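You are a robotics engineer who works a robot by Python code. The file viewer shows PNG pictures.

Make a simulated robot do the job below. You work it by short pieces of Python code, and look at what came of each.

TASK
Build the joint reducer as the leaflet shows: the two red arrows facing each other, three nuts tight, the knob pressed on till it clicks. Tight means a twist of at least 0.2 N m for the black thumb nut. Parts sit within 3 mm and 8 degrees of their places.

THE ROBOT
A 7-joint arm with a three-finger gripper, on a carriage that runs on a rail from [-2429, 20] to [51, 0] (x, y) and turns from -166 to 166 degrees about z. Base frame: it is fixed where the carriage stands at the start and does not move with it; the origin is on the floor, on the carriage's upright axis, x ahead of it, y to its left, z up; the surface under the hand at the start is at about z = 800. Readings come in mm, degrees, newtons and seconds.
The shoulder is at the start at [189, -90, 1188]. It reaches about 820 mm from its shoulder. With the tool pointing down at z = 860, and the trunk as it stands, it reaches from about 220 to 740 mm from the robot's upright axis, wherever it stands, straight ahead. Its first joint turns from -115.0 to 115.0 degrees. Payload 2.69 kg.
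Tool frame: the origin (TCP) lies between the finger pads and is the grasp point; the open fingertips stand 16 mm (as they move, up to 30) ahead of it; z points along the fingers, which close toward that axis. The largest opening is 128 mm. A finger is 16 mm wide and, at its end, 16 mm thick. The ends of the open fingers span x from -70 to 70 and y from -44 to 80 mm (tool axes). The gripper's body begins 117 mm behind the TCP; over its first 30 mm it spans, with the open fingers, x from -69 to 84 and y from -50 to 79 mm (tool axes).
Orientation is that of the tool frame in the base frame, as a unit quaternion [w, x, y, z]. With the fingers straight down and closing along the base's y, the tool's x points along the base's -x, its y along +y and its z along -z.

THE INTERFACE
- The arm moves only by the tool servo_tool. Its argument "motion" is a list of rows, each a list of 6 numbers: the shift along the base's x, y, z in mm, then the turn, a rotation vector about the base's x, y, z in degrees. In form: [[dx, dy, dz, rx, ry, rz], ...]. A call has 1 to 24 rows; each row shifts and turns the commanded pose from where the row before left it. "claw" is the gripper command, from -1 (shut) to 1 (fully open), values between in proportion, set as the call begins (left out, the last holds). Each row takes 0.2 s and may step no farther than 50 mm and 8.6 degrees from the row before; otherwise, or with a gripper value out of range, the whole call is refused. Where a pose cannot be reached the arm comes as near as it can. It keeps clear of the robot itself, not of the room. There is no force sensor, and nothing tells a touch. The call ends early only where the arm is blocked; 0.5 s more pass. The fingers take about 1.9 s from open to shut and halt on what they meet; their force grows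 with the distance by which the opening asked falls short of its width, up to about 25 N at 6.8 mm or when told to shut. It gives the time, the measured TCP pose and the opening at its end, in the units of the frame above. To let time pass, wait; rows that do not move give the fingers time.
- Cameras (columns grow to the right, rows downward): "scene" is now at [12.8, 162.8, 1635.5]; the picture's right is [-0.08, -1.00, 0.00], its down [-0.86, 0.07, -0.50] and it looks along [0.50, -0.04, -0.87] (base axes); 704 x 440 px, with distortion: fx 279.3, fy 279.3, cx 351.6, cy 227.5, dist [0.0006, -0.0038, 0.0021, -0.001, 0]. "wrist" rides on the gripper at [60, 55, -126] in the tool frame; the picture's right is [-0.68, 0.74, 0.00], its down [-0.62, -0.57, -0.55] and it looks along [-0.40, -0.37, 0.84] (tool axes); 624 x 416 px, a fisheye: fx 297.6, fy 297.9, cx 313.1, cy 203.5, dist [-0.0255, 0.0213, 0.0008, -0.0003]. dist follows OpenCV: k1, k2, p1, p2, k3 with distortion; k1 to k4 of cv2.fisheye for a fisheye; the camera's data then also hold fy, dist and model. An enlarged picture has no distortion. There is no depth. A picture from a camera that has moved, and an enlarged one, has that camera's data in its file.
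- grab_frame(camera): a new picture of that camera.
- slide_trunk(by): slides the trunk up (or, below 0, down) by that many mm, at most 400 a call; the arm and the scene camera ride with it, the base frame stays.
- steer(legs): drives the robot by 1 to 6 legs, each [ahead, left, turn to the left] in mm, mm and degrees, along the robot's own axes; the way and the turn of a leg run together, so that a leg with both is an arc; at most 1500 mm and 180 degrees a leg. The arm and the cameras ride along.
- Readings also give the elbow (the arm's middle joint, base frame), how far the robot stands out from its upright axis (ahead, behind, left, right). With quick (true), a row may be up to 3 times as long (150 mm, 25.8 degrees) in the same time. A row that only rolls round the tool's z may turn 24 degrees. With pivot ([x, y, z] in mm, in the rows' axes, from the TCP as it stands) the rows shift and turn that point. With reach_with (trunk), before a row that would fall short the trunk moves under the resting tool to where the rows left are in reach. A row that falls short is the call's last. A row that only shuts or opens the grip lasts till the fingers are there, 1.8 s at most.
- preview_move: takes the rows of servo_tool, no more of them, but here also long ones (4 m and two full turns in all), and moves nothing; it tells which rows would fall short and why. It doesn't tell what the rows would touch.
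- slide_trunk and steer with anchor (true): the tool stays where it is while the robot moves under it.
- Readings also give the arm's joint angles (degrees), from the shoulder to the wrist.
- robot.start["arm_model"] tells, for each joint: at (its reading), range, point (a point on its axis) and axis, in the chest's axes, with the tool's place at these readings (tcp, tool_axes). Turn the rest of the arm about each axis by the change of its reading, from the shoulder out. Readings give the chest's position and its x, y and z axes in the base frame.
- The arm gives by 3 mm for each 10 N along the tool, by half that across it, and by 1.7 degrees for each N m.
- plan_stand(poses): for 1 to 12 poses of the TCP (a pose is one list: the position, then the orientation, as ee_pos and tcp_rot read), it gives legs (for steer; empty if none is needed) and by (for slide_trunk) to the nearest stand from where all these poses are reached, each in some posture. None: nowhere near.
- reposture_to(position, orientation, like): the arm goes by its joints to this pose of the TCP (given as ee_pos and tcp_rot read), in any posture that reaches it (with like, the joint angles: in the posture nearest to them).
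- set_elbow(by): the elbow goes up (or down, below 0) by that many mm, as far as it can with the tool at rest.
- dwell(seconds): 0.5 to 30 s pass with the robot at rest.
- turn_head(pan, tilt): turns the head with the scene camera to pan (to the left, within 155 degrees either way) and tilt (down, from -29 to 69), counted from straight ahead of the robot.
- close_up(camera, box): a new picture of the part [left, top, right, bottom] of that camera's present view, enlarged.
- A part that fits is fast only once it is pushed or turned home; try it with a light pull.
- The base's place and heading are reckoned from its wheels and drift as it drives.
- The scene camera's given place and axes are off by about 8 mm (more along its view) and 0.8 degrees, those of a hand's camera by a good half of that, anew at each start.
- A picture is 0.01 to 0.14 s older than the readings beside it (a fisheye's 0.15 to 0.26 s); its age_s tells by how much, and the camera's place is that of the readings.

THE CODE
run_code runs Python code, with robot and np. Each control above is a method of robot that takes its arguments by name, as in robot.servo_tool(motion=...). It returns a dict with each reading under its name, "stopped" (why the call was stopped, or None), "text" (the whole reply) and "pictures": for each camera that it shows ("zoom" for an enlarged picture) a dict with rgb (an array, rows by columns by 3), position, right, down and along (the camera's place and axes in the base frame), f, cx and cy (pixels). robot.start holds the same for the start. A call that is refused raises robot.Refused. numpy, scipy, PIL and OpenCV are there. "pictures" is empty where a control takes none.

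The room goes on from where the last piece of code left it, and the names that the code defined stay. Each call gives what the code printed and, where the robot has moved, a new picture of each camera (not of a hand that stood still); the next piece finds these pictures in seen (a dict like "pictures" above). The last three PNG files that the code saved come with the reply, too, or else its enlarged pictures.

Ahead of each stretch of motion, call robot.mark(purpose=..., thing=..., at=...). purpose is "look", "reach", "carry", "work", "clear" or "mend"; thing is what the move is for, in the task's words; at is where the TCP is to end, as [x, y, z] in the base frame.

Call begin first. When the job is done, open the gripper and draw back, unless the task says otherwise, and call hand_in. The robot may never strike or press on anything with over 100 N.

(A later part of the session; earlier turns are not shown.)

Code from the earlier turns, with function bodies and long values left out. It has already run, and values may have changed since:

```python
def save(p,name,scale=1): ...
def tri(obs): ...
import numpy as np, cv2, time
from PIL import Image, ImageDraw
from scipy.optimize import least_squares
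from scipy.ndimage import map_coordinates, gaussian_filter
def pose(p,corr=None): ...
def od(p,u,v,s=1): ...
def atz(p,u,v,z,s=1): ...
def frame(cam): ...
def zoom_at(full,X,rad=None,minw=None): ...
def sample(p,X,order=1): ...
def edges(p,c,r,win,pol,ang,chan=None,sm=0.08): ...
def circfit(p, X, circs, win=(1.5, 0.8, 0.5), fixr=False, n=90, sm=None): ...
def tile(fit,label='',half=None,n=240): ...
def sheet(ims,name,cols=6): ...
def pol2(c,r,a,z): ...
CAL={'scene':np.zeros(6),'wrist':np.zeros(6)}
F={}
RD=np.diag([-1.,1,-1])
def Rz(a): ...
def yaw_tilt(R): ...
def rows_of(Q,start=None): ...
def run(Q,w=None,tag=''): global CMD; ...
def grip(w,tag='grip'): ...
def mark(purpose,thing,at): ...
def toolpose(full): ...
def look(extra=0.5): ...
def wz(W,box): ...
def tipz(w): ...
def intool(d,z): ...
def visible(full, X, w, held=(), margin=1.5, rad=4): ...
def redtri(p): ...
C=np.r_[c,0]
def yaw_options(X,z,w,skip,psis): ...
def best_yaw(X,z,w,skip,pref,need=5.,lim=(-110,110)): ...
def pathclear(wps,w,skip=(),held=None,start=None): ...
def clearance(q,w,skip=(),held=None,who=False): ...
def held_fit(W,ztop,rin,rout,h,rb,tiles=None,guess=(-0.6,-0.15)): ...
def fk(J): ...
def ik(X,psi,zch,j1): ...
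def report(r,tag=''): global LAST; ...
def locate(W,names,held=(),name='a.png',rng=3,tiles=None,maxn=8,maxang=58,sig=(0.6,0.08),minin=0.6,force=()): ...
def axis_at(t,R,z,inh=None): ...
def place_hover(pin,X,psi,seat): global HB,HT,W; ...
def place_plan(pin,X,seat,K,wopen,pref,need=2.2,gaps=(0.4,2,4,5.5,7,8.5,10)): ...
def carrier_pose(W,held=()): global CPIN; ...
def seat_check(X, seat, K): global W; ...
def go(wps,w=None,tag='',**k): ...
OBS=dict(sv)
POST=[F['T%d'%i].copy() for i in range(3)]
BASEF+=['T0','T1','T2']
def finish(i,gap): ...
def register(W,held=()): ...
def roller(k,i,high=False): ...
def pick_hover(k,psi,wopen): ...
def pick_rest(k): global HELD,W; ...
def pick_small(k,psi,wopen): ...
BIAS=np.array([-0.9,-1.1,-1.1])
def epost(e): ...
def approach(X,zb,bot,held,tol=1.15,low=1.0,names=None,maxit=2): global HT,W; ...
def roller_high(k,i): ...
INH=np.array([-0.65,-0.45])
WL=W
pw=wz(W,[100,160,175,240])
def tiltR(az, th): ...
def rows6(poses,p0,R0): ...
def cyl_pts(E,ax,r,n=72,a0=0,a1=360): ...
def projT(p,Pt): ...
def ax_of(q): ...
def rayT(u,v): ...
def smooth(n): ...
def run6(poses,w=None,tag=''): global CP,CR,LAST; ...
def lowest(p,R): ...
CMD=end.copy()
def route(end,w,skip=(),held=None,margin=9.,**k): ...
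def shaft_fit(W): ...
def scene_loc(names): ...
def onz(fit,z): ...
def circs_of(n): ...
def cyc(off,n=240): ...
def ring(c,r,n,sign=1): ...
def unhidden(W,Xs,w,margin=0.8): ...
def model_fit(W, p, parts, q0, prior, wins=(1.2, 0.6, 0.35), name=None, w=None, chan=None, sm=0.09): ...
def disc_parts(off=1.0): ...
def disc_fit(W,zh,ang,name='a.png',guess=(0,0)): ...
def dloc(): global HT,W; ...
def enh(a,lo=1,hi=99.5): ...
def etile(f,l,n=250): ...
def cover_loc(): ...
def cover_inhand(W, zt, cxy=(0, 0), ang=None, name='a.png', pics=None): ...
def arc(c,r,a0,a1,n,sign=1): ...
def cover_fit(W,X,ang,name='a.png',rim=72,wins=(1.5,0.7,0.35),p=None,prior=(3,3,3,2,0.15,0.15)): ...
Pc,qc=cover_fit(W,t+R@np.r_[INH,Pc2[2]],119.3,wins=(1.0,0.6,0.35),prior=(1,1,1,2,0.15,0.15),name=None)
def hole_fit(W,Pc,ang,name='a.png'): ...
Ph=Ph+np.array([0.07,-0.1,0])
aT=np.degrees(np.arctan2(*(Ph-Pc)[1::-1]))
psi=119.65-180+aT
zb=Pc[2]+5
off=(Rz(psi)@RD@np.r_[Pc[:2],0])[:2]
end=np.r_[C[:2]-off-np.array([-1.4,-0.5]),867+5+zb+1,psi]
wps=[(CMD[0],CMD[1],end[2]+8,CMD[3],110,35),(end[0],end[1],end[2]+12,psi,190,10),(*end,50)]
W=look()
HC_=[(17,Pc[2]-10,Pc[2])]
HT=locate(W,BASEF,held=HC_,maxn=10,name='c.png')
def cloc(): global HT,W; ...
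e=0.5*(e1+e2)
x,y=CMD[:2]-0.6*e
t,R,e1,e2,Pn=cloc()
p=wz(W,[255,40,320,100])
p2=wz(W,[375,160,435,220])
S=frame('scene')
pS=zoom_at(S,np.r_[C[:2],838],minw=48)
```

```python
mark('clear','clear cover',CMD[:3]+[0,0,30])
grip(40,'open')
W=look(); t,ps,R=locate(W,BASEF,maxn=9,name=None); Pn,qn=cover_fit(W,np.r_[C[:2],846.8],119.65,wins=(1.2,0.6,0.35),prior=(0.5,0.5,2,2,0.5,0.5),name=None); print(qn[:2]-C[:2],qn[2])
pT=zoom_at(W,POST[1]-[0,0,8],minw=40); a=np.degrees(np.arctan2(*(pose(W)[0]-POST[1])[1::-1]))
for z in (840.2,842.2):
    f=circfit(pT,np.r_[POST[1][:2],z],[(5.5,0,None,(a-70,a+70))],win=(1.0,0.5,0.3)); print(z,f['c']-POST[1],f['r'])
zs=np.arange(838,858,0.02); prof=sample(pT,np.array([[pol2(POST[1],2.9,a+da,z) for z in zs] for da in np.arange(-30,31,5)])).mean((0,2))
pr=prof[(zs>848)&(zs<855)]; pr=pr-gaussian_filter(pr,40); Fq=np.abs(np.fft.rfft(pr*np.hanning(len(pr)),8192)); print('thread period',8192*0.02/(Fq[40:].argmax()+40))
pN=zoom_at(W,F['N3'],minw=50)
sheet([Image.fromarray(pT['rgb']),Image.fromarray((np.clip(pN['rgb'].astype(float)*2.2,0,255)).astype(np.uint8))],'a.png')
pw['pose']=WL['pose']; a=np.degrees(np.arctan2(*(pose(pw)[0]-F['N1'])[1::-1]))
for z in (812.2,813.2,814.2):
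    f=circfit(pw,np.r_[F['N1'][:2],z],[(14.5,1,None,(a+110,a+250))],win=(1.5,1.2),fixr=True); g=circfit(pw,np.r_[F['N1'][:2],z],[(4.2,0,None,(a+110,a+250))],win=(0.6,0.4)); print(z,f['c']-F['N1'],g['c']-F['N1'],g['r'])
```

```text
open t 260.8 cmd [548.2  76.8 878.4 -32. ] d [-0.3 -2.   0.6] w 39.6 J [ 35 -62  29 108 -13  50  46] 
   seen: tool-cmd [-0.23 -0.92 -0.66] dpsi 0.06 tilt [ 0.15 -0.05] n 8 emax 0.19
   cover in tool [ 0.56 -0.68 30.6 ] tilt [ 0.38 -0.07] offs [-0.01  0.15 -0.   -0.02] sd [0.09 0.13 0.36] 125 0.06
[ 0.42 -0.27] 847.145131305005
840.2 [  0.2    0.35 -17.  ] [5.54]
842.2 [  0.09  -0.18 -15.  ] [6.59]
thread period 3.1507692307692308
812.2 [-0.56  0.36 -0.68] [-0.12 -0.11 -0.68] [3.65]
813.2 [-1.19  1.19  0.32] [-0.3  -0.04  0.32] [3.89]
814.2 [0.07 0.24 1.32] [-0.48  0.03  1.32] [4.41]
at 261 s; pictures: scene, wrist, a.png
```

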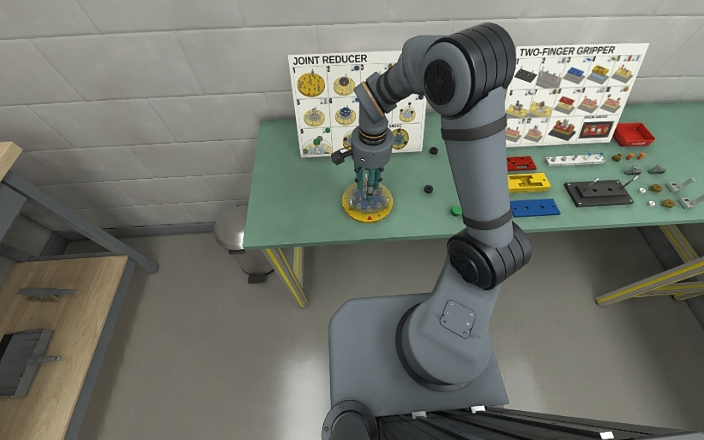

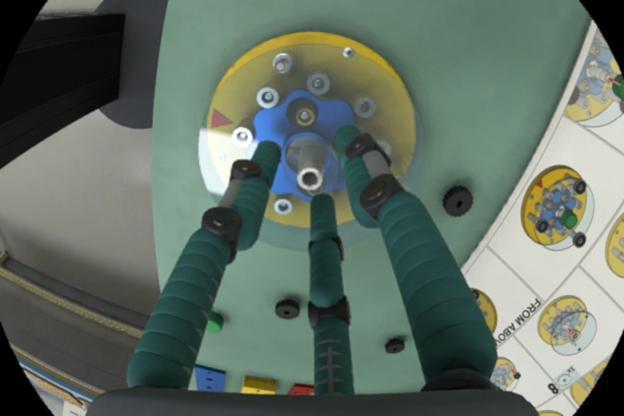

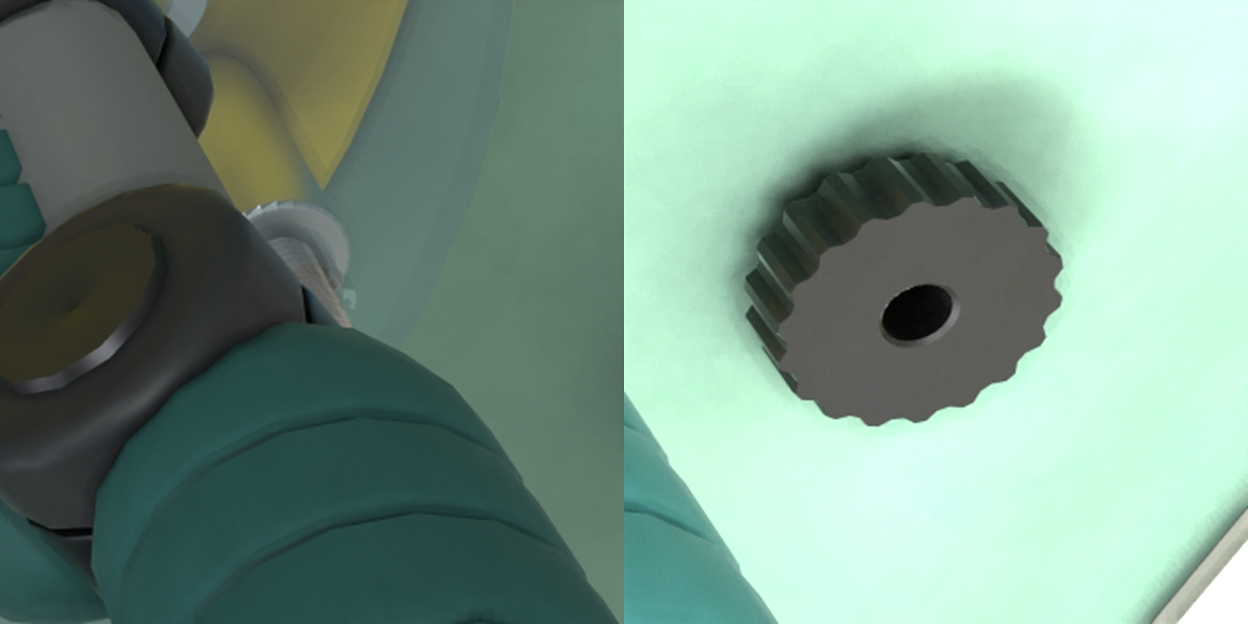

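```python
OBS['cover']=(C[0],C[1],72,847.3); OBS['covhub']=(C[0],C[1],16,857.3)
for i in range(3): OBS['N%d'%(i+1)]=(*F['N%d'%(i+1)][:2],15,814)
def nut_hover(k,psi):
    X=F[k]; off=(Rz(psi)@RD@np.r_[INH,0])[:2]; end=np.r_[X[:2]-off,813.5+30.6+6,psi]; end[:3]-=BIAS
    wps=route(end,40,vend=70); mark('reach','black thumb nut',[X[0],X[1],835.5]); go(wps,tag='over '+k)
nut_hover('N3',45)
W=look(); t,ps,R=locate(W,BASEF,maxang=60,maxn=8,name='c.png'); WN=W
pN2=wz(W,[270,115,360,205]); Image.fromarray((np.clip(pN2['rgb'].astype(float)*1.8,0,255)).astype(np.uint8)).resize((800,800),Image.LANCZOS).save('a.png')
print(robot.preview_move(motion=[[0,0,0,0,0,-24.]]*3)['text'])
```

```text
over N3 t 264.7 cmd [684.5  61.9 851.2  45. ] d [-2.3 -1.4 -2.1] w 39.9 J [ 28 -44  50  73 -18  67 -46] 
   seen: tool-cmd [-1.47 -1.7  -1.42] dpsi -0.14 tilt [ 0.   -0.01] n 2 emax 0.10
every row is in reach
at 265 s; pictures: scene, wrist, c.png, a.png
```

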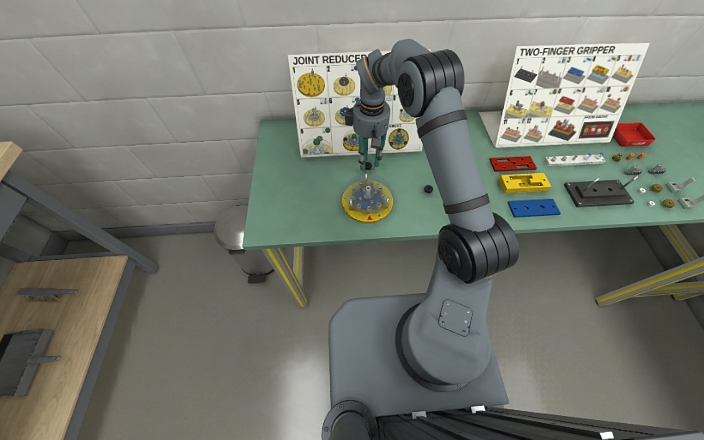

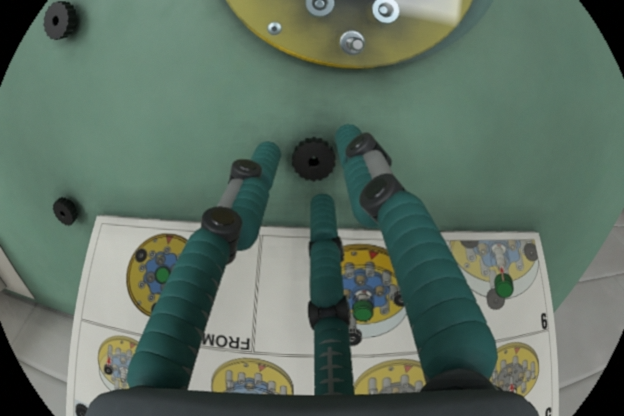

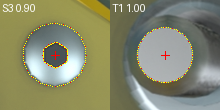

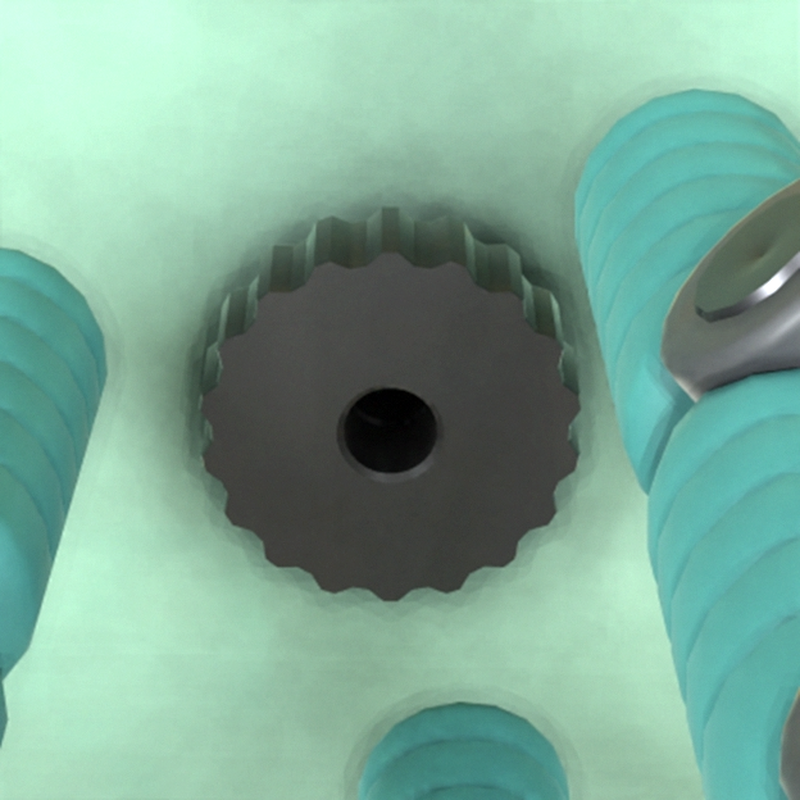

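```python
NCH=np.array([-2,3,-0.6])
def nut_outline(p,X,ok=None,win=1.6,r0=13.9):
    c=np.array(X,float); ang=np.radians(np.arange(0,360,1.5)); q=np.array([c[0],c[1],r0,0,0])
    for wi in (win,1.1):
        r,w=edges(p,c,q[2],wi,1,ang,NCH,0.1); m=w>0.25*np.percentile(w[w>0],50)
        if ok is not None: m&=ok(np.c_[c[0]+14*np.cos(ang),c[1]+14*np.sin(ang),np.full(len(ang),c[2])])
        pts=np.c_[c[0]+r*np.cos(ang),c[1]+r*np.sin(ang)][m]
        def f(q):
            d=pts-q[:2]; a=np.arctan2(d[:,1],d[:,0]); return np.r_[np.hypot(*d.T)-q[2]-q[3]*np.cos(18*a)-q[4]*np.sin(18*a),(q[2]-r0)*2]
        s=least_squares(f,q,loss='cauchy',f_scale=0.2); q=s.x; c[:2]=q[:2]
    o,R=pose(p); d=(c-o)@R
    return dict(c=c,r=np.array([q[2]]),amp=np.hypot(q[3],q[4]),phase=np.degrees(np.arctan2(q[4],q[3]))/18,pts=pts,inl=float((np.abs(s.fun)<0.3).sum()/len(ang)),d=d/np.linalg.norm(d),p=p)
X0=np.r_[F['N3'][:2],813.5]; fa=nut_outline(pN2,X0); fb=nut_outline(pN,X0)
X,e=tri([(pose(pN2)[0],pose(pN2)[1]@fa['d']),(pose(pN)[0],pose(pN)[1]@fb['d'])]); print(X,e,fa['c'],fb['c'],fa['r'],fb['r'],fa['amp'],fb['amp'],fa['phase'],fb['phase'],fa['inl'],fb['inl'])
fc_=nut_outline(pw,np.r_[F['N1'][:2],813.5]); print(fc_['c'],fc_['r'],F['N1'])
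for top,bot,p_,sc in [((390,253),(390,208),pN2,800/624),((906-624,205),(886-624,156),pN,1)]:
    Tp=atz(p_,*top,X[2],sc); o,d=od(p_,*bot,sc); tt=((Tp-o)[:2]@d[:2])/(d[:2]@d[:2]); print('head bottom z',(o+tt*d)[2])
sheet([tile(f,'',n=300) for f in (fa,fb,fc_)],'a.png')
```

```text
[684.4   60.98 812.97] [np.float64(0.05096570379478923), np.float64(0.05096570379474115)] [684.19  61.   813.5 ] [683.92  61.21 813.5 ] [13.44] [13.78] 0.5152061480664535 0.43916430522456357 2.531348310124706 2.3891030126484405 0.7958333333333333 0.5291666666666667
[ 572.88 -120.47  813.5 ] [13.61] [ 573.55 -120.95  812.88]
head bottom z 804.2008954718693
head bottom z 805.2593526866339
at 265 s; pictures: a.png
```

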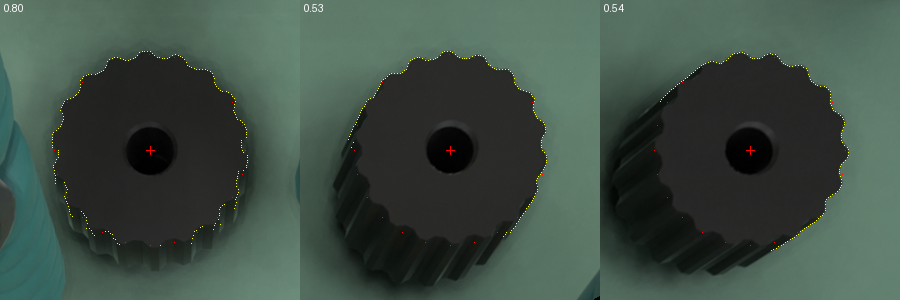

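```python
NTOP=813.1; NH=14.9
def nut_inhand(W,zt,guess=None,name=None):
    t,R=toolpose(W); X=t+R@np.r_[INH if guess is None else guess,zt]; p=wz(W,[270,125,360,215]); f=nut_outline(p,X,ok=lambda P:unhidden(W,P,W['w']+1,0.8),r0=13.45)
    if name: tile(f,'',n=300).save(name)
    return (f['c']-t)@R,f
def nut_grab(k,ask=20):
    global W,ZN
    X=F[k]; W=look()
    t,ps,R=locate(W,BASEF,maxang=60,maxn=8,name=None) if k!='N2' else (lambda a:(a[0],yaw_tilt(a[1])[0],a[1]))(toolpose(W))
    Pn,f=nut_inhand(W,t[2]-NTOP,guess=((np.r_[X[:2],NTOP]-t)@R)[:2]); zn=Pn[2]; print('   nut in tool',Pn,'r',f['r'],'%.2f'%f['inl']); assert f['inl']>0.5
    e=-(R@np.r_[Pn[:2]-INH,0])[:2]; e0=t[:2]-CMD[:2]; x,y=CMD[:2]-e+e0-epost(e0)
    go([(x,y,CMD[2]-3.5,CMD[3],18,1.5),(x,y,CMD[2]-(zn-21.6)-0.2,CMD[3],35)],tag='down')
    grip(ask); OBS.pop(k); W=look()
    t,R=toolpose(W) if k=='N2' else (lambda a:(a[0],a[2]))(locate(W,BASEF,maxang=60,maxn=8,name=None))
    Pn,f=nut_inhand(W,t[2]-NTOP,name='a.png'); ZN=Pn[2]; print('   nut in tool',Pn,'r',f['r'],'%.2f'%f['inl'],'ee z',W['ee'][2])
def nut_over(i,psi):
    global W,HT,PN,HN
    X=POST[i]; zb=ZN+NH; off=(Rz(psi)@RD@np.r_[INH,0])[:2]; end=np.r_[X[:2]-off,X[2]+4.5+zb,psi]; end[:3]-=np.array([-1.2,-0.7,-0.6])
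    wps=route(end,28,held=(14.5,zb),vend=60); mark('carry','black thumb nut',[X[0],X[1],X[2]+zb-2]); go(wps,tag='over stud')
    W=look(); HN=[(14,ZN,zb)]; HT=locate(W,BASEF,held=HN,maxn=8,name='c.png'); t,ps,R=HT
    PN,f=nut_inhand(W,ZN,name='a.png'); print('   nut in tool',PN,'r',f['r'],'%.2f'%f['inl'],'bottom - stud',t+R@np.r_[PN[:2],zb]-X)
F['N3']=np.r_[X[:2],812.88]
nut_grab('N3'); nut_over(1,110)
```

```text
seen: tool-cmd [-1.47 -1.7  -1.4 ] dpsi -0.15 tilt [ 0.01 -0.01] n 2 emax 0.10
   nut in tool [-1.44 -0.35 36.7 ] r [13.47] 0.80
down t 266.8 cmd [684.8  62.3 835.9  45. ] d [-1.5 -1.1 -1. ] w 39.9 J [ 28 -45  51  74 -18  64 -45] 
grip t 267.9 cmd [684.8  62.3 835.9  45. ] d [-1.6 -1.  -1. ] w 27.5 J [ 28 -45  51  74 -17  64 -45] 
   seen: tool-cmd [-1.1  -1.07 -0.18] dpsi -0.07 tilt [-0.01 -0.01] n 2 emax 0.14
   nut in tool [-0.71 -0.56 22.62] r [13.63] 0.36 ee z 834.9
over stud t 271.5 cmd [609.7  75.5 899.8 110. ] d [-3.  -2.5 -1.2] w 27.5 J [  33  -57   34   91  -17   64 -104] 
   seen: tool-cmd [-3.04 -1.9  -0.54] dpsi -0.20 tilt [ 0.05 -0.11] n 5 emax 0.24
   nut in tool [-0.73 -0.47 22.62] r [13.73] 0.34 bottom - stud [-1.78 -1.09  4.56]
at 272 s; pictures: scene, wrist, c.png, a.png
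```

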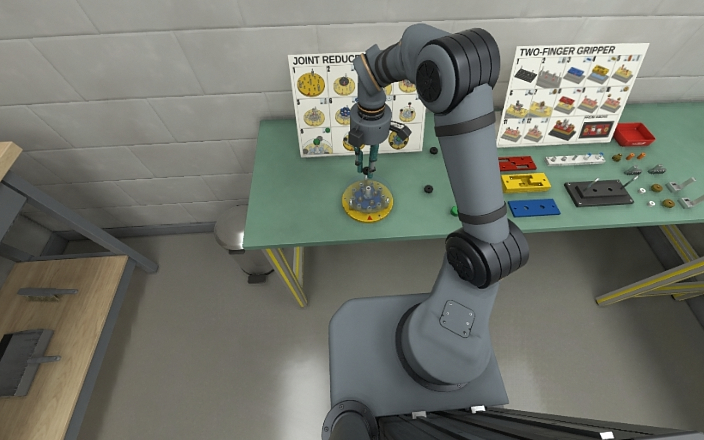

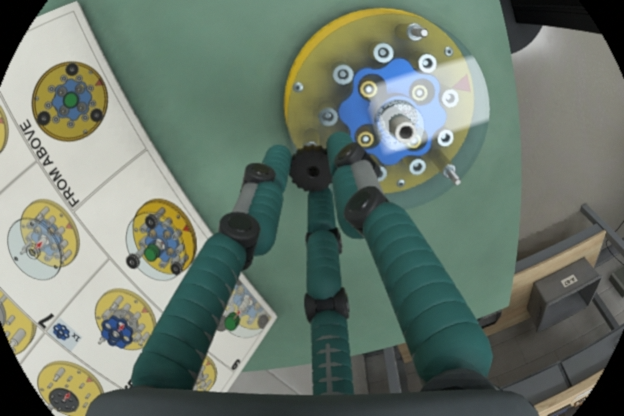

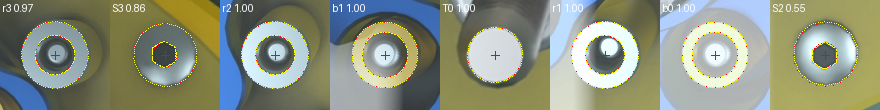

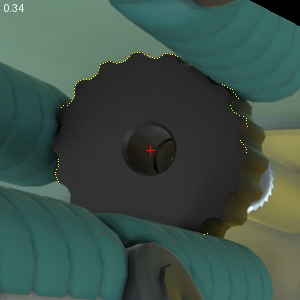

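```python
ZN=22.0; zb=ZN+NH; X=POST[1]; PN=np.r_[-0.58,-0.35,zb]
t,R,err=approach(X,zb,PN,HN,names=BASEF,tol=0.9); assert np.linalg.norm(err)<1.3
mark('work','black thumb nut',[X[0],X[1],847.2+zb])
x,y=CMD[:2]-0.7*err
go([(x,y,CMD[2]-0.5,CMD[3],10,0.3),(x,y,CMD[2]-(t[2]-zb-X[2])-4,CMD[3],12)],tag='on stud')
def nstate(i,tag='',name=None):
    global W,HT
    W=look(); HT=locate(W,BASEF,held=HN,maxn=8,name=None); t,ps,R=HT; Pn,f=nut_inhand(W,ZN,name=name); 
    print('  ',tag,'nut bottom z %.2f'%(t[2]-ZN-NH),'in tool',Pn[:2],'axis - stud',(t+R@Pn-POST[i])[:2],'phase in hand %.2f'%((f['phase']-ps)%20),'psi %.2f'%ps,'w',W['w']); return t,ps,Pn,(f['phase']-ps)%20
nstate(1,name='a.png')
```

```text
align t 272.8 cmd [610.7  76.5 896.3 110. ] d [-2.  -2.5  0.2] w 27.5 J [  33  -57   35   91  -17   63 -104] 
   seen: tool-cmd [-1.55 -1.87 -0.48] dpsi -0.25 tilt [ 0.01 -0.14] n 6 emax 0.30
   bottom - pin [ 0.66 -0.31  1.76]
on stud t 274.2 cmd [610.2  76.7 890.6 110. ] d [-3.5 -2.2 -0.3] w 27.5 J [  34  -57   35   92  -17   62 -103] 
   seen: tool-cmd [-2.27 -1.9   0.23] dpsi -0.23 tilt [-0.04 -0.18] n 7 emax 0.29
    nut bottom z 853.90 in tool [-0.48 -0.21] axis - stud [-0.65 -0.28] phase in hand 17.47 psi 109.77 w 27.5
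at 275 s; pictures: scene, wrist, a.png
```

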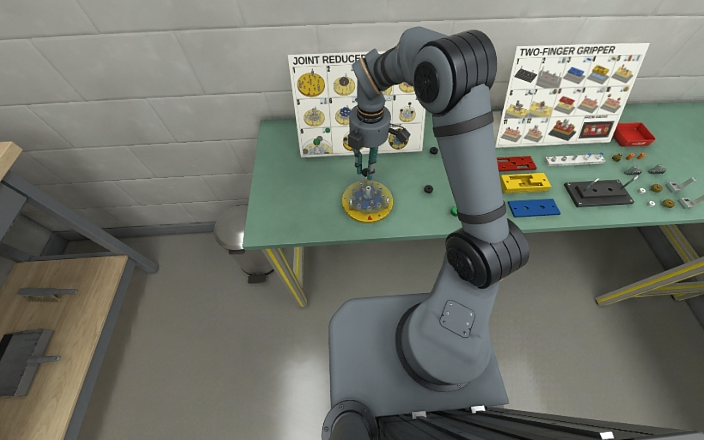

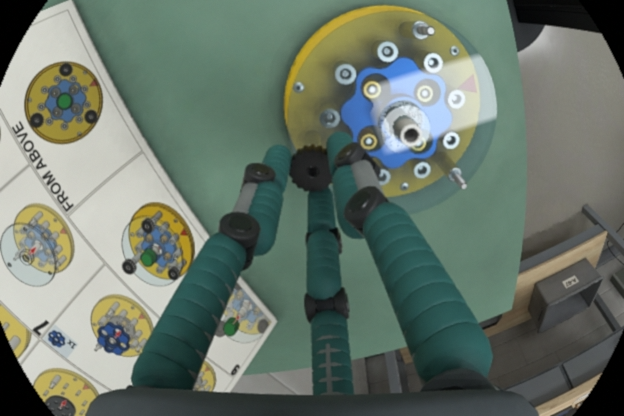

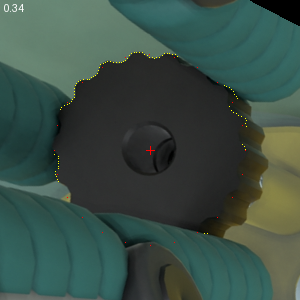

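```python
go([(CMD[0]+0.2,CMD[1],CMD[2]-2.5,CMD[3],8)],tag='feel')
nstate(1,name='a.png')
```

```text
feel t 275.4 cmd [610.4  76.7 888.1 110. ] d [-1.6 -1.2  0.3] w 27.5 J [  34  -57   36   92  -17   61 -103] 
   seen: tool-cmd [-2.19 -1.7  -0.31] dpsi -0.20 tilt [-0.02 -0.13] n 8 emax 0.28
    nut bottom z 850.86 in tool [-0.49 -0.26] axis - stud [-0.34 -0.04] phase in hand 17.47 psi 109.80 w 27.5
at 276 s; pictures: scene, wrist, a.png
```

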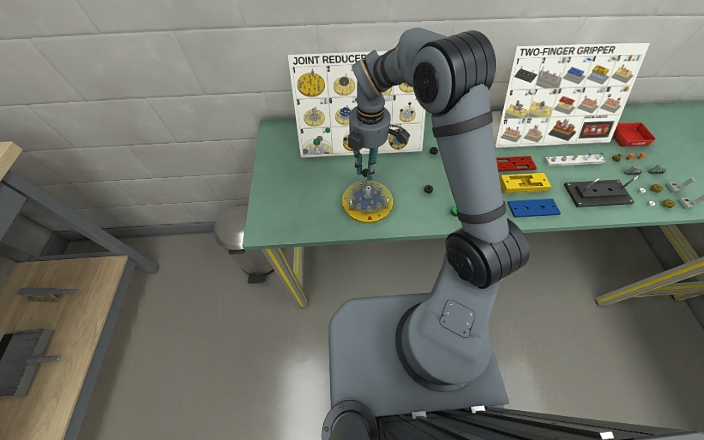

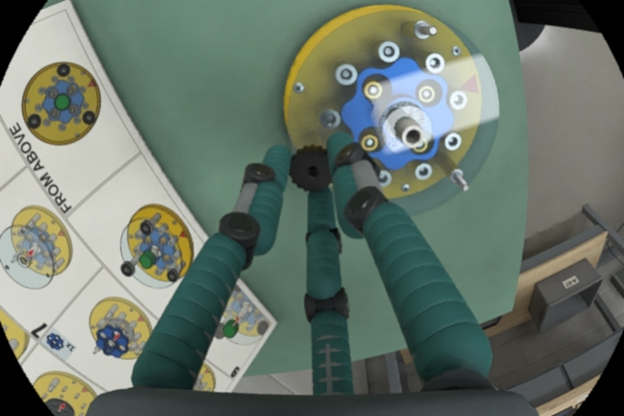

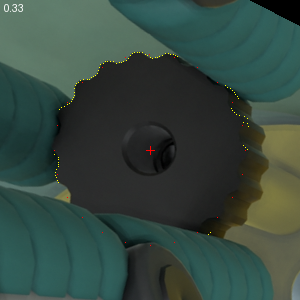

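```python
go([(CMD[0],CMD[1],CMD[2]-2.5,CMD[3],8)],tag='feel')
nstate(1,name='a.png')
S=frame('scene'); S['pose']=pose(S,CAL['scene']); pS=zoom_at(S,POST[1]-[0,0,3],minw=24); Image.fromarray(np.clip(pS['rgb']*1.5,0,255).astype(np.uint8)).save('b.png')
```

```text
feel t 276.4 cmd [610.4  76.7 885.6 110. ] d [-2.7 -2.6  0.3] w 27.5 J [  33  -57   36   92  -17   61 -103] 
   seen: tool-cmd [-2.3  -1.33 -0.12] dpsi -0.23 tilt [ 0.05 -0.11] n 4 emax 0.27
    nut bottom z 848.56 in tool [-0.44 -0.24] axis - stud [-0.46  0.29] phase in hand 17.53 psi 109.77 w 27.5
at 277 s; pictures: scene, wrist, a.png, b.png
```

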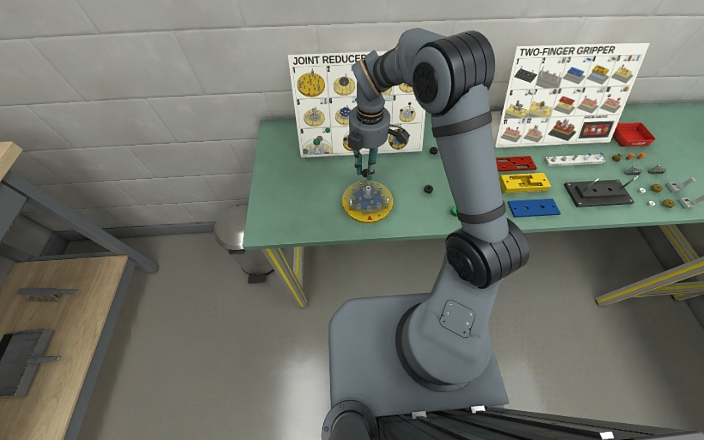

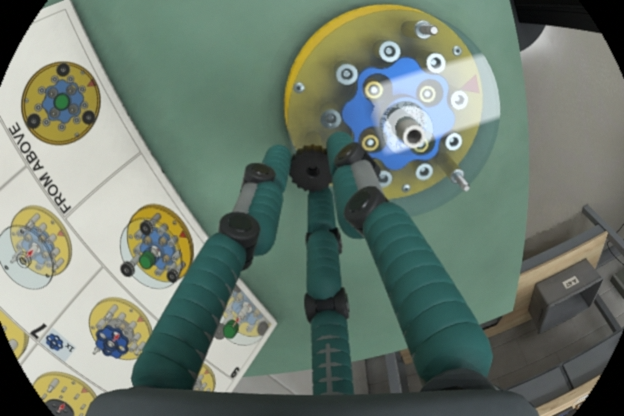

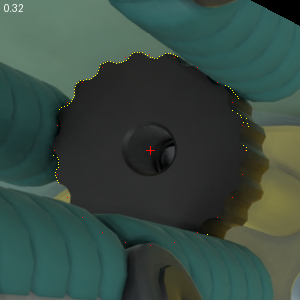

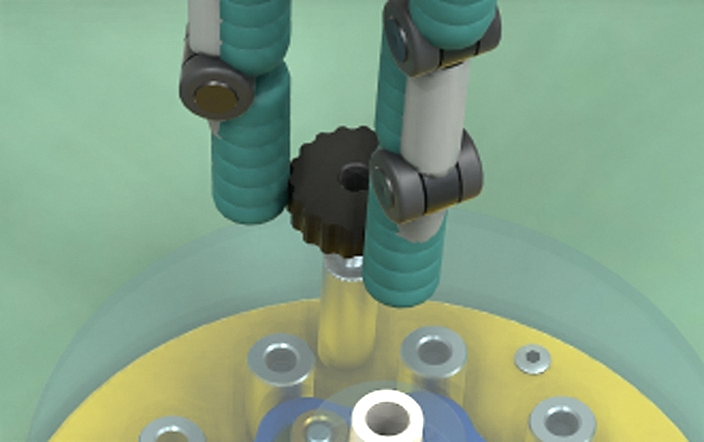

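```python
go([(CMD[0],CMD[1],CMD[2]-1.5,CMD[3],8)],tag='feel')
st=nstate(1,name='a.png')
```

```text
feel t 277.5 cmd [610.4  76.7 884.1 110. ] d [-2.7 -2.7  1.8] w 27.5 J [  33  -57   36   91  -17   61 -103] 
   seen: tool-cmd [-1.76 -1.61  2.81] dpsi -0.23 tilt [ 0.05 -0.08] n 7 emax 0.30
    nut bottom z 849.99 in tool [-0.45 -0.24] axis - stud [0.07 0.01] phase in hand 17.53 psi 109.77 w 27.5
at 278 s; pictures: scene, wrist, a.png
```

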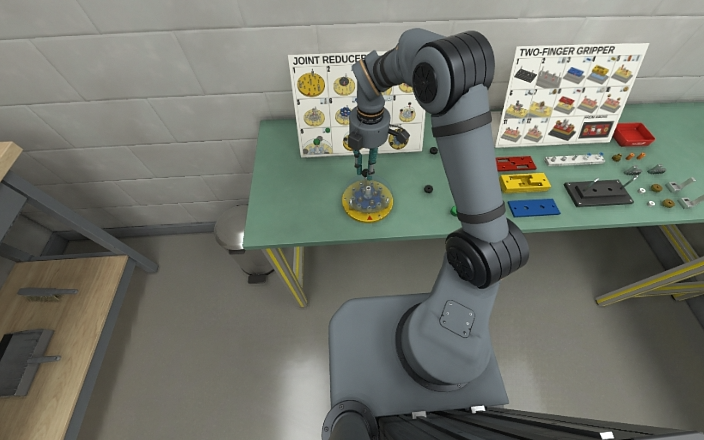

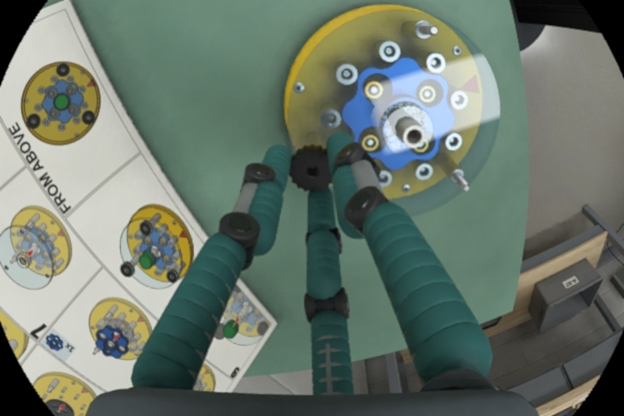

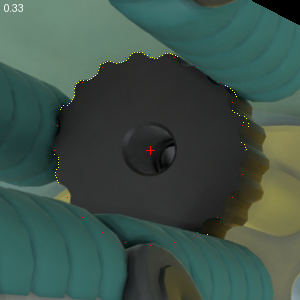

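```python
def roll(dpsi,w=None,tag='roll',rate=23.5):
    n=int(np.ceil(abs(dpsi)/rate+0.9)); wgt=np.ones(n)
    if n>=3: wgt[0]=wgt[-1]=0.55
    st=dpsi*wgt/wgt.sum(); assert np.abs(st).max()<=23.9
    Q=np.array([np.r_[CMD[:3],CMD[3]+a] for a in np.cumsum(st)]); s=robot.preview_move(motion=rows_of(Q))['text']
    if not s.startswith('every row'): print(s); raise RuntimeError('reach')
    return run(Q,w,tag)
roll(-260)
st=nstate(1,name='a.png')
```

```text
roll t 280.8 cmd [ 610.4   76.7  884.1 -150. ] d [-0.9 -2.8  1.4] w 27.2 J [ 28 -50  34  96 -16  59 156] 
Traceback (most recent call last):
  File "code99", line 10, in <module>
    st=nstate(1,name='a.png')
  File "code95", line 9, in nstate
    W=look(); HT=locate(W,BASEF,held=HN,maxn=8,name=None); t,ps,R=HT; Pn,f=nut_inhand(W,ZN,name=name);
                 ~~~~~~^^^^^^^^^^^^^^^^^^^^^^^^^^^^^^^^^^
ValueError: zero-size array to reduction operation maximum which has no identity
at 281 s; pictures: scene, wrist
```

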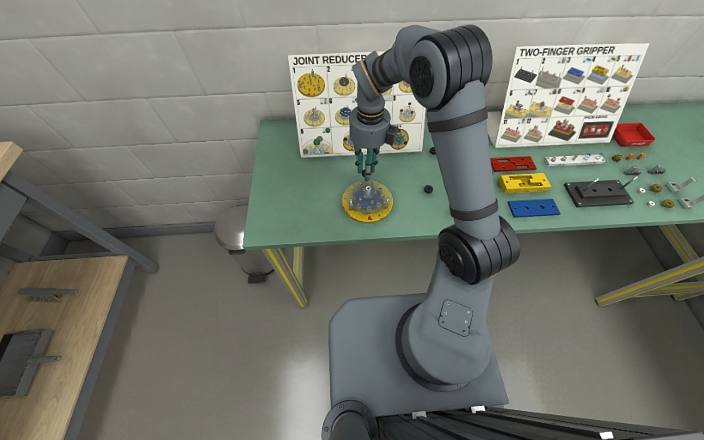

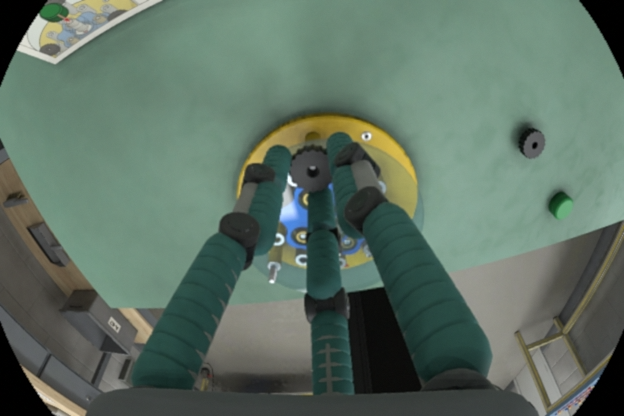

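```python
def safe_locate(W,held=()):
    try:
        r=locate(W,BASEF,held=held,maxn=8,name=None,maxang=60); return r
    except ValueError:
        W['pose']=pose(W,CAL['wrist']); t,R=toolpose(W); W['used']=[]; return t,yaw_tilt(R)[0],R
def nstate(i,tag='',name=None):
    global W,HT
    W=look(); HT=safe_locate(W,HN); t,ps,R=HT; Pn,f=nut_inhand(W,ZN,name=name)
    print('  ',tag,'nut bottom z %.2f'%(t[2]-ZN-NH),'ee z',W['ee'][2],'in tool',Pn[:2],'phase in hand %.2f'%((f['phase']-ps)%20),'amp %.2f'%f['amp'],'psi %.2f'%ps,'w',W['w']); return t,ps,Pn,(f['phase']-ps)%20
st=nstate(1,name='a.png')
S=frame('scene'); S['pose']=pose(S,CAL['scene']); pS2=zoom_at(S,POST[1]-[0,0,3],minw=24); sheet([Image.fromarray(np.clip(k['rgb']*1.5,0,255).astype(np.uint8)) for k in (pS,pS2)],'b.png')
```

```text
nut bottom z 849.73 ee z 885.5 in tool [-0.27  0.48] phase in hand 17.95 amp 0.45 psi -149.90 w 27.2
at 282 s; pictures: scene, wrist, a.png, b.png
```

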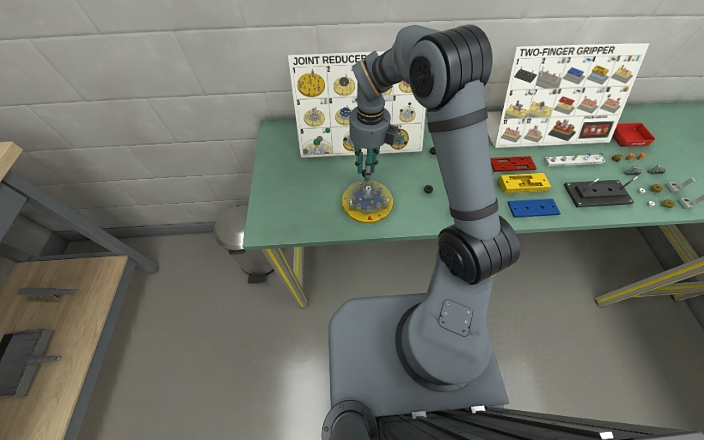

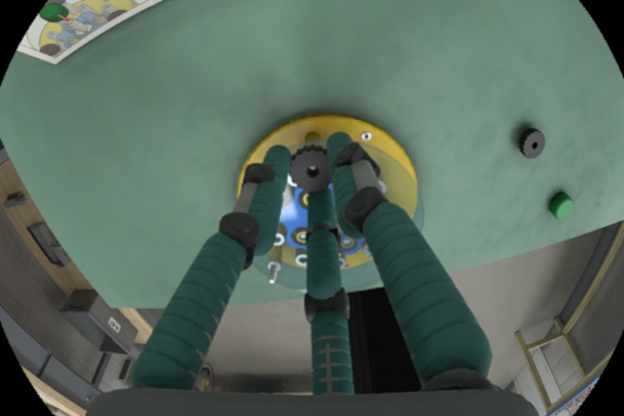

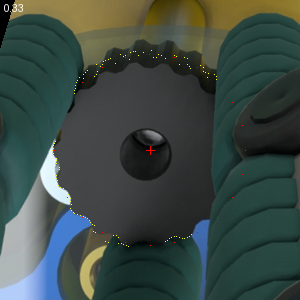

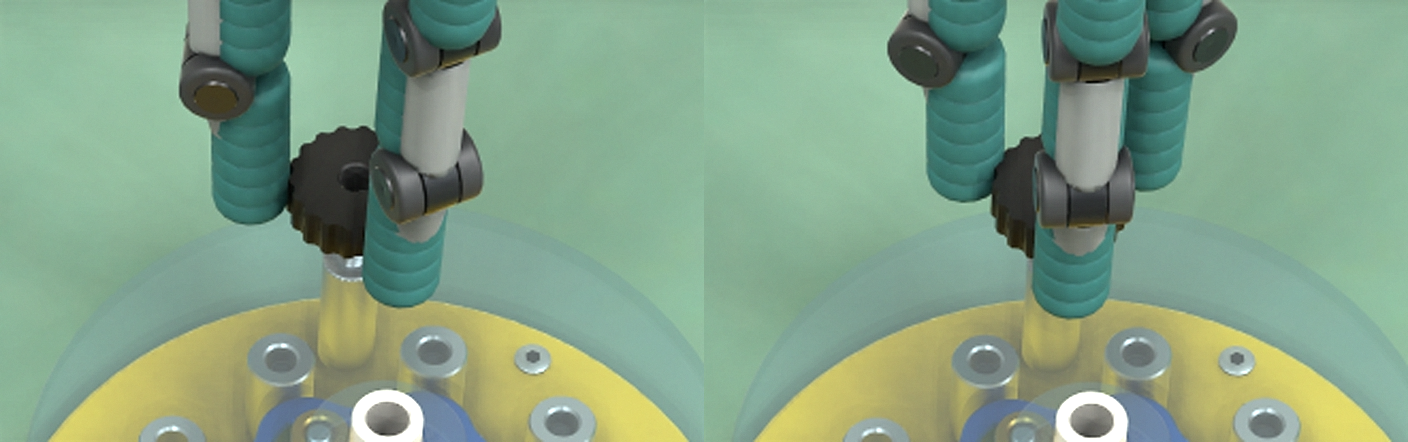

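```python
import inspect
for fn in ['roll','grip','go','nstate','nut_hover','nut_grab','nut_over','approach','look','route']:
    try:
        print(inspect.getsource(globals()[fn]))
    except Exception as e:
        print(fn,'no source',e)
print(CMD)
s=robot.grab_frame(camera='scene'); w=robot.grab_frame(camera='wrist')
print(s['text'][:1500])
from PIL import Image
Image.fromarray(s['pictures']['scene']['rgb']).save('a.png')
Image.fromarray(w['pictures']['wrist']['rgb']).save('b.png')
```

```text
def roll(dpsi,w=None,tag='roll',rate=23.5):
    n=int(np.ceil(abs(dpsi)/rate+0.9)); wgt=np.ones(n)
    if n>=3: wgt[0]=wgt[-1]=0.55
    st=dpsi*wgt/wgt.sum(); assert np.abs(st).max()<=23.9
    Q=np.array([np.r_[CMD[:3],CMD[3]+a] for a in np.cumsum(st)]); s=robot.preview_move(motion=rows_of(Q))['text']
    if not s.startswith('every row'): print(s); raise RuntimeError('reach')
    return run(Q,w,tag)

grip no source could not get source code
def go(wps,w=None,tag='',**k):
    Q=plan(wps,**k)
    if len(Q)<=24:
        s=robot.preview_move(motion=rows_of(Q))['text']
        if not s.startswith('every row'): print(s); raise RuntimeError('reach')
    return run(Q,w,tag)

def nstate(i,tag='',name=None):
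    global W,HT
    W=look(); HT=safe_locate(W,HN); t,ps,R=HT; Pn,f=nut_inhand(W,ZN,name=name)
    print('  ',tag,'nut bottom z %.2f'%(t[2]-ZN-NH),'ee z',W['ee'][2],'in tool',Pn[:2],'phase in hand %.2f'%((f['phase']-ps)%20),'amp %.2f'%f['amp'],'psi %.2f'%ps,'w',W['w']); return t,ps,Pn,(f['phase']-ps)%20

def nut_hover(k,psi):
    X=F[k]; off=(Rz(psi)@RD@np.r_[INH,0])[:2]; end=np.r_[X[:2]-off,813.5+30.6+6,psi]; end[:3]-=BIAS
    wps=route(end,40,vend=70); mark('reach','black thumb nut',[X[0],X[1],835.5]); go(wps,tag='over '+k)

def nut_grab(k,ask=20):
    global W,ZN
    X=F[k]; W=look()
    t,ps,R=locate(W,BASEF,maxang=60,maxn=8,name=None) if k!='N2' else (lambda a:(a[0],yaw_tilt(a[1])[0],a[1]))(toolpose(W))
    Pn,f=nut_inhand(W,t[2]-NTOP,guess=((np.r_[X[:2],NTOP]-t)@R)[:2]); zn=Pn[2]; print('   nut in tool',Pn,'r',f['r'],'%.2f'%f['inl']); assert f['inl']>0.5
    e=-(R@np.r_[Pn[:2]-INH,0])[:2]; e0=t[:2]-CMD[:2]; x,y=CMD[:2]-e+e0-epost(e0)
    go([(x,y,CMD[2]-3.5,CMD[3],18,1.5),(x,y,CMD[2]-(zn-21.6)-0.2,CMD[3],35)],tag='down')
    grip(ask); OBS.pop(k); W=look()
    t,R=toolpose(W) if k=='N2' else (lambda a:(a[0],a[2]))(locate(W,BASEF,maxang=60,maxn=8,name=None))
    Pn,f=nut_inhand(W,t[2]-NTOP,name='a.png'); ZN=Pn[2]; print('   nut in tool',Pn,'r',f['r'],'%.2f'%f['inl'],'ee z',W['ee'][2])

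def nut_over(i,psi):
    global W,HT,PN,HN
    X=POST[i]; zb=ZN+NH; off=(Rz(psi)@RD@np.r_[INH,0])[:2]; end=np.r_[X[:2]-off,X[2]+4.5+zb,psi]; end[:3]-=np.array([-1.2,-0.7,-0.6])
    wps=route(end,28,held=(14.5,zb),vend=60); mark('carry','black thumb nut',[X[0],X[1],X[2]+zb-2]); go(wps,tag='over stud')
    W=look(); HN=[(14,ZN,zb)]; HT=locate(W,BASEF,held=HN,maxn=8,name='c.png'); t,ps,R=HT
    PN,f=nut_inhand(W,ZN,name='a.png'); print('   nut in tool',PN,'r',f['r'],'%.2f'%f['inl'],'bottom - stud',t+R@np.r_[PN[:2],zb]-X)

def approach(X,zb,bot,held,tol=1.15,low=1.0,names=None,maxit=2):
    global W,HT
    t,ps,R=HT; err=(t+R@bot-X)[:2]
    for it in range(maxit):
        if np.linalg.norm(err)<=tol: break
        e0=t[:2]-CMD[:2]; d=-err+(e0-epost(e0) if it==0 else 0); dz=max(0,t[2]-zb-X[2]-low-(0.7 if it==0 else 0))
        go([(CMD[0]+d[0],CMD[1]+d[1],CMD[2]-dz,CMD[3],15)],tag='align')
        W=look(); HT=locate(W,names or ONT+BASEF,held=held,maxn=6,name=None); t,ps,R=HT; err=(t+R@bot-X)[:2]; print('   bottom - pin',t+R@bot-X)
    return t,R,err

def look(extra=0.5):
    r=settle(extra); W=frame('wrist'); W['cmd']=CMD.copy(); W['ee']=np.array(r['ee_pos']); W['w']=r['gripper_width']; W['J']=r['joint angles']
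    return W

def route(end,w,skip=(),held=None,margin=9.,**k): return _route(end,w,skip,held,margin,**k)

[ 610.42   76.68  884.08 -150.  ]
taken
at 282 s; pictures: a.png, b.png
```

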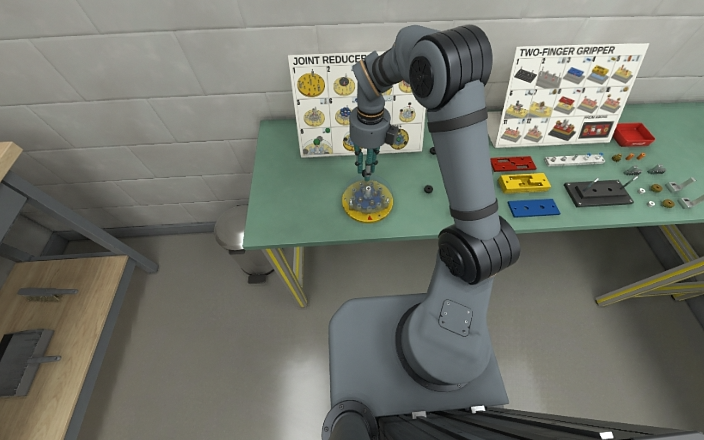

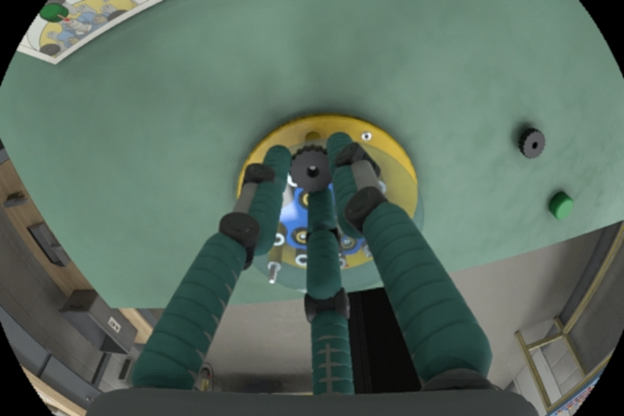

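```python
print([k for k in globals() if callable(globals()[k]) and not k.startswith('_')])
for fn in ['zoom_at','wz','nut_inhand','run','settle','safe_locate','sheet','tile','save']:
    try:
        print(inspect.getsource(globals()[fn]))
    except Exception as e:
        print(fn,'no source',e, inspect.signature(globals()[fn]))
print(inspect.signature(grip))
z=robot.close_up(camera='scene',box=[340,160,396,216])
Image.fromarray(z['pictures']['zoom']['rgb']).save('a.png')
z=robot.close_up(camera='wrist',box=[262,120,362,220])
Image.fromarray(z['pictures']['zoom']['rgb']).save('b.png')
z=robot.close_up(camera='scene',box=[290,50,430,160])
Image.fromarray(z['pictures']['zoom']['rgb']).save('c.png')
```

```text
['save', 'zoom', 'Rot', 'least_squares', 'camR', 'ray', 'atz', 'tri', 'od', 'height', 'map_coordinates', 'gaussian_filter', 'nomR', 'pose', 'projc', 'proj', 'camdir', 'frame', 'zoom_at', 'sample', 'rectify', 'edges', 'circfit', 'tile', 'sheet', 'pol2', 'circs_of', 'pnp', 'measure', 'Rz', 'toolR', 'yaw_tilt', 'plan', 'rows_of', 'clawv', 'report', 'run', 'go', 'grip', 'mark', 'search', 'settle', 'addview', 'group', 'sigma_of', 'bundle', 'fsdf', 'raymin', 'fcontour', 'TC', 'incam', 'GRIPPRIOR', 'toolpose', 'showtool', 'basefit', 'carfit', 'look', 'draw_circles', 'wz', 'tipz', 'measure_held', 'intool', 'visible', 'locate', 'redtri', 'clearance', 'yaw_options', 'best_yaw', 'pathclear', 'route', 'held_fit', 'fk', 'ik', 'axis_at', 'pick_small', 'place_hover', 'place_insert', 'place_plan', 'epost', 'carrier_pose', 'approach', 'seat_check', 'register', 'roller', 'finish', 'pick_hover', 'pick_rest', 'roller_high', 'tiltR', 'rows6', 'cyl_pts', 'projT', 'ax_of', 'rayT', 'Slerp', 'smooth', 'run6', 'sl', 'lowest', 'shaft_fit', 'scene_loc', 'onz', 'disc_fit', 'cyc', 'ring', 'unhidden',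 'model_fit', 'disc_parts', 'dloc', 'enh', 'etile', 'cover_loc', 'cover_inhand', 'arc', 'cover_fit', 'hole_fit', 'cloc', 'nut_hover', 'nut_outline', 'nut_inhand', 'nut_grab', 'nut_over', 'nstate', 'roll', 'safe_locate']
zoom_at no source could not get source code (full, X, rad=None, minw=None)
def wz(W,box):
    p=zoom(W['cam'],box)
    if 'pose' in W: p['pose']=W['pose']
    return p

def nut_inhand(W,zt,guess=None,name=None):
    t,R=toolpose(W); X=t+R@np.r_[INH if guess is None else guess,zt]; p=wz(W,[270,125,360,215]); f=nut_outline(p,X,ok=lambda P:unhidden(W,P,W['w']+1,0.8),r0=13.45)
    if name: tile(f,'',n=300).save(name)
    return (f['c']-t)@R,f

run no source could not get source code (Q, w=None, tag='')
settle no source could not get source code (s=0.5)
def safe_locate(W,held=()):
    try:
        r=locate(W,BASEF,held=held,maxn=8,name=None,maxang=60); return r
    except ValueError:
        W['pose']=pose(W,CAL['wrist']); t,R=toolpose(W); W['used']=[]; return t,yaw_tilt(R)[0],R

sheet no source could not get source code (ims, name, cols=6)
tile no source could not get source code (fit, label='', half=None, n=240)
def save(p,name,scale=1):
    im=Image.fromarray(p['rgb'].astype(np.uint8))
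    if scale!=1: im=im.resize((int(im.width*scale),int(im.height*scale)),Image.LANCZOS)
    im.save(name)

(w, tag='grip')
at 282 s; pictures: a.png, b.png, c.png
```

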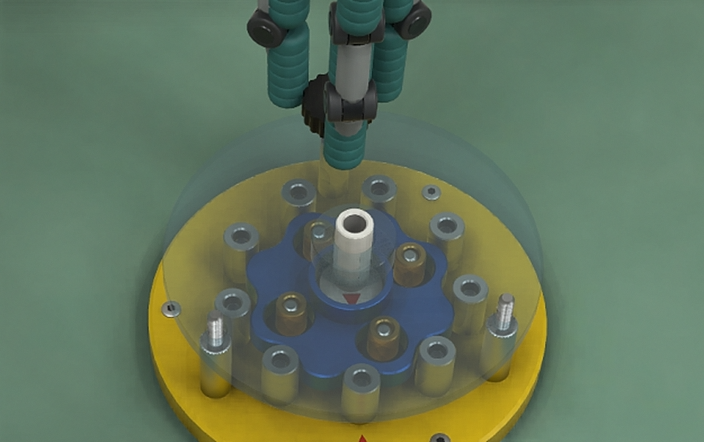

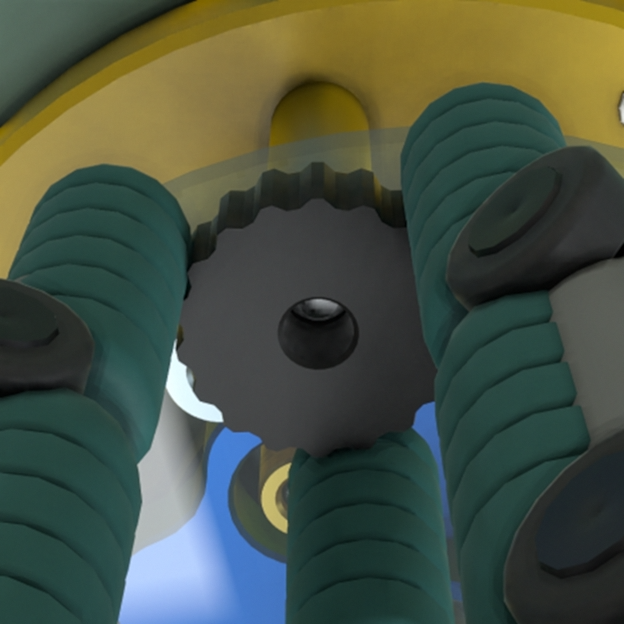

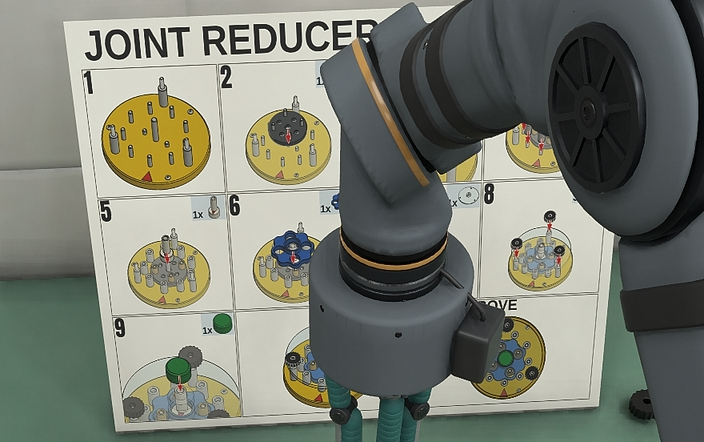

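```python
HIST=[]
def nutpic(tag):
    global W
    W=look(); p=wz(W,[262,120,362,220]); HIST.append((tag,p['rgb'].copy(),W['ee'].copy(),W['cmd'].copy(),W['w']))
    return p
ref=np.array(Image.open('b.png')); HIST.append(('stroke1',ref,None,CMD.copy(),27.2))
mark('work','black thumb nut',[POST[1][0],POST[1][1],882])
grip(38); roll(318)
go([(CMD[0],CMD[1],CMD[2]-2.8,CMD[3],25)],tag='deeper')
grip(20)
t,ps,Pn,ph0=nstate(1,'regrip',name='c.png'); p=wz(W,[262,120,362,220]); save(p,'a.png'); print(W['J'])
```

```text
grip t 282.4 cmd [ 610.4   76.7  884.1 -150. ] d [-5.1 -2.6 -0.6] w 38.5 J [ 28 -51  34  96 -15  58 157] 
roll t 285.9 cmd [610.4  76.7 884.1 168. ] d [-3.2 -0.2 -0.9] w 38.5 J [  34  -57   36   92  -16   61 -161] 
deeper t 286.4 cmd [610.4  76.7 881.3 168. ] d [-2.2 -1.2 -0.5] w 38.5 J [  34  -57   36   92  -16   61 -161] 
grip t 287.4 cmd [610.4  76.7 881.3 168. ] d [-2.3 -1.4 -0.6] w 26.7 J [  34  -57   36   92  -16   61 -161] 
   seen: tool-cmd [-1.14 -1.55 -0.6 ] dpsi 0.05 tilt [-0.11 -0.08] n 5 emax 0.19
   regrip nut bottom z 843.77 ee z 880.7 in tool [-1.71 -0.56] phase in hand 6.37 amp 0.23 psi 168.05 w 26.7
[33.6, -57.3, 36.3, 91.6, -16.5, 60.9, -160.8]
at 288 s; pictures: scene, wrist, c.png, a.png
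```

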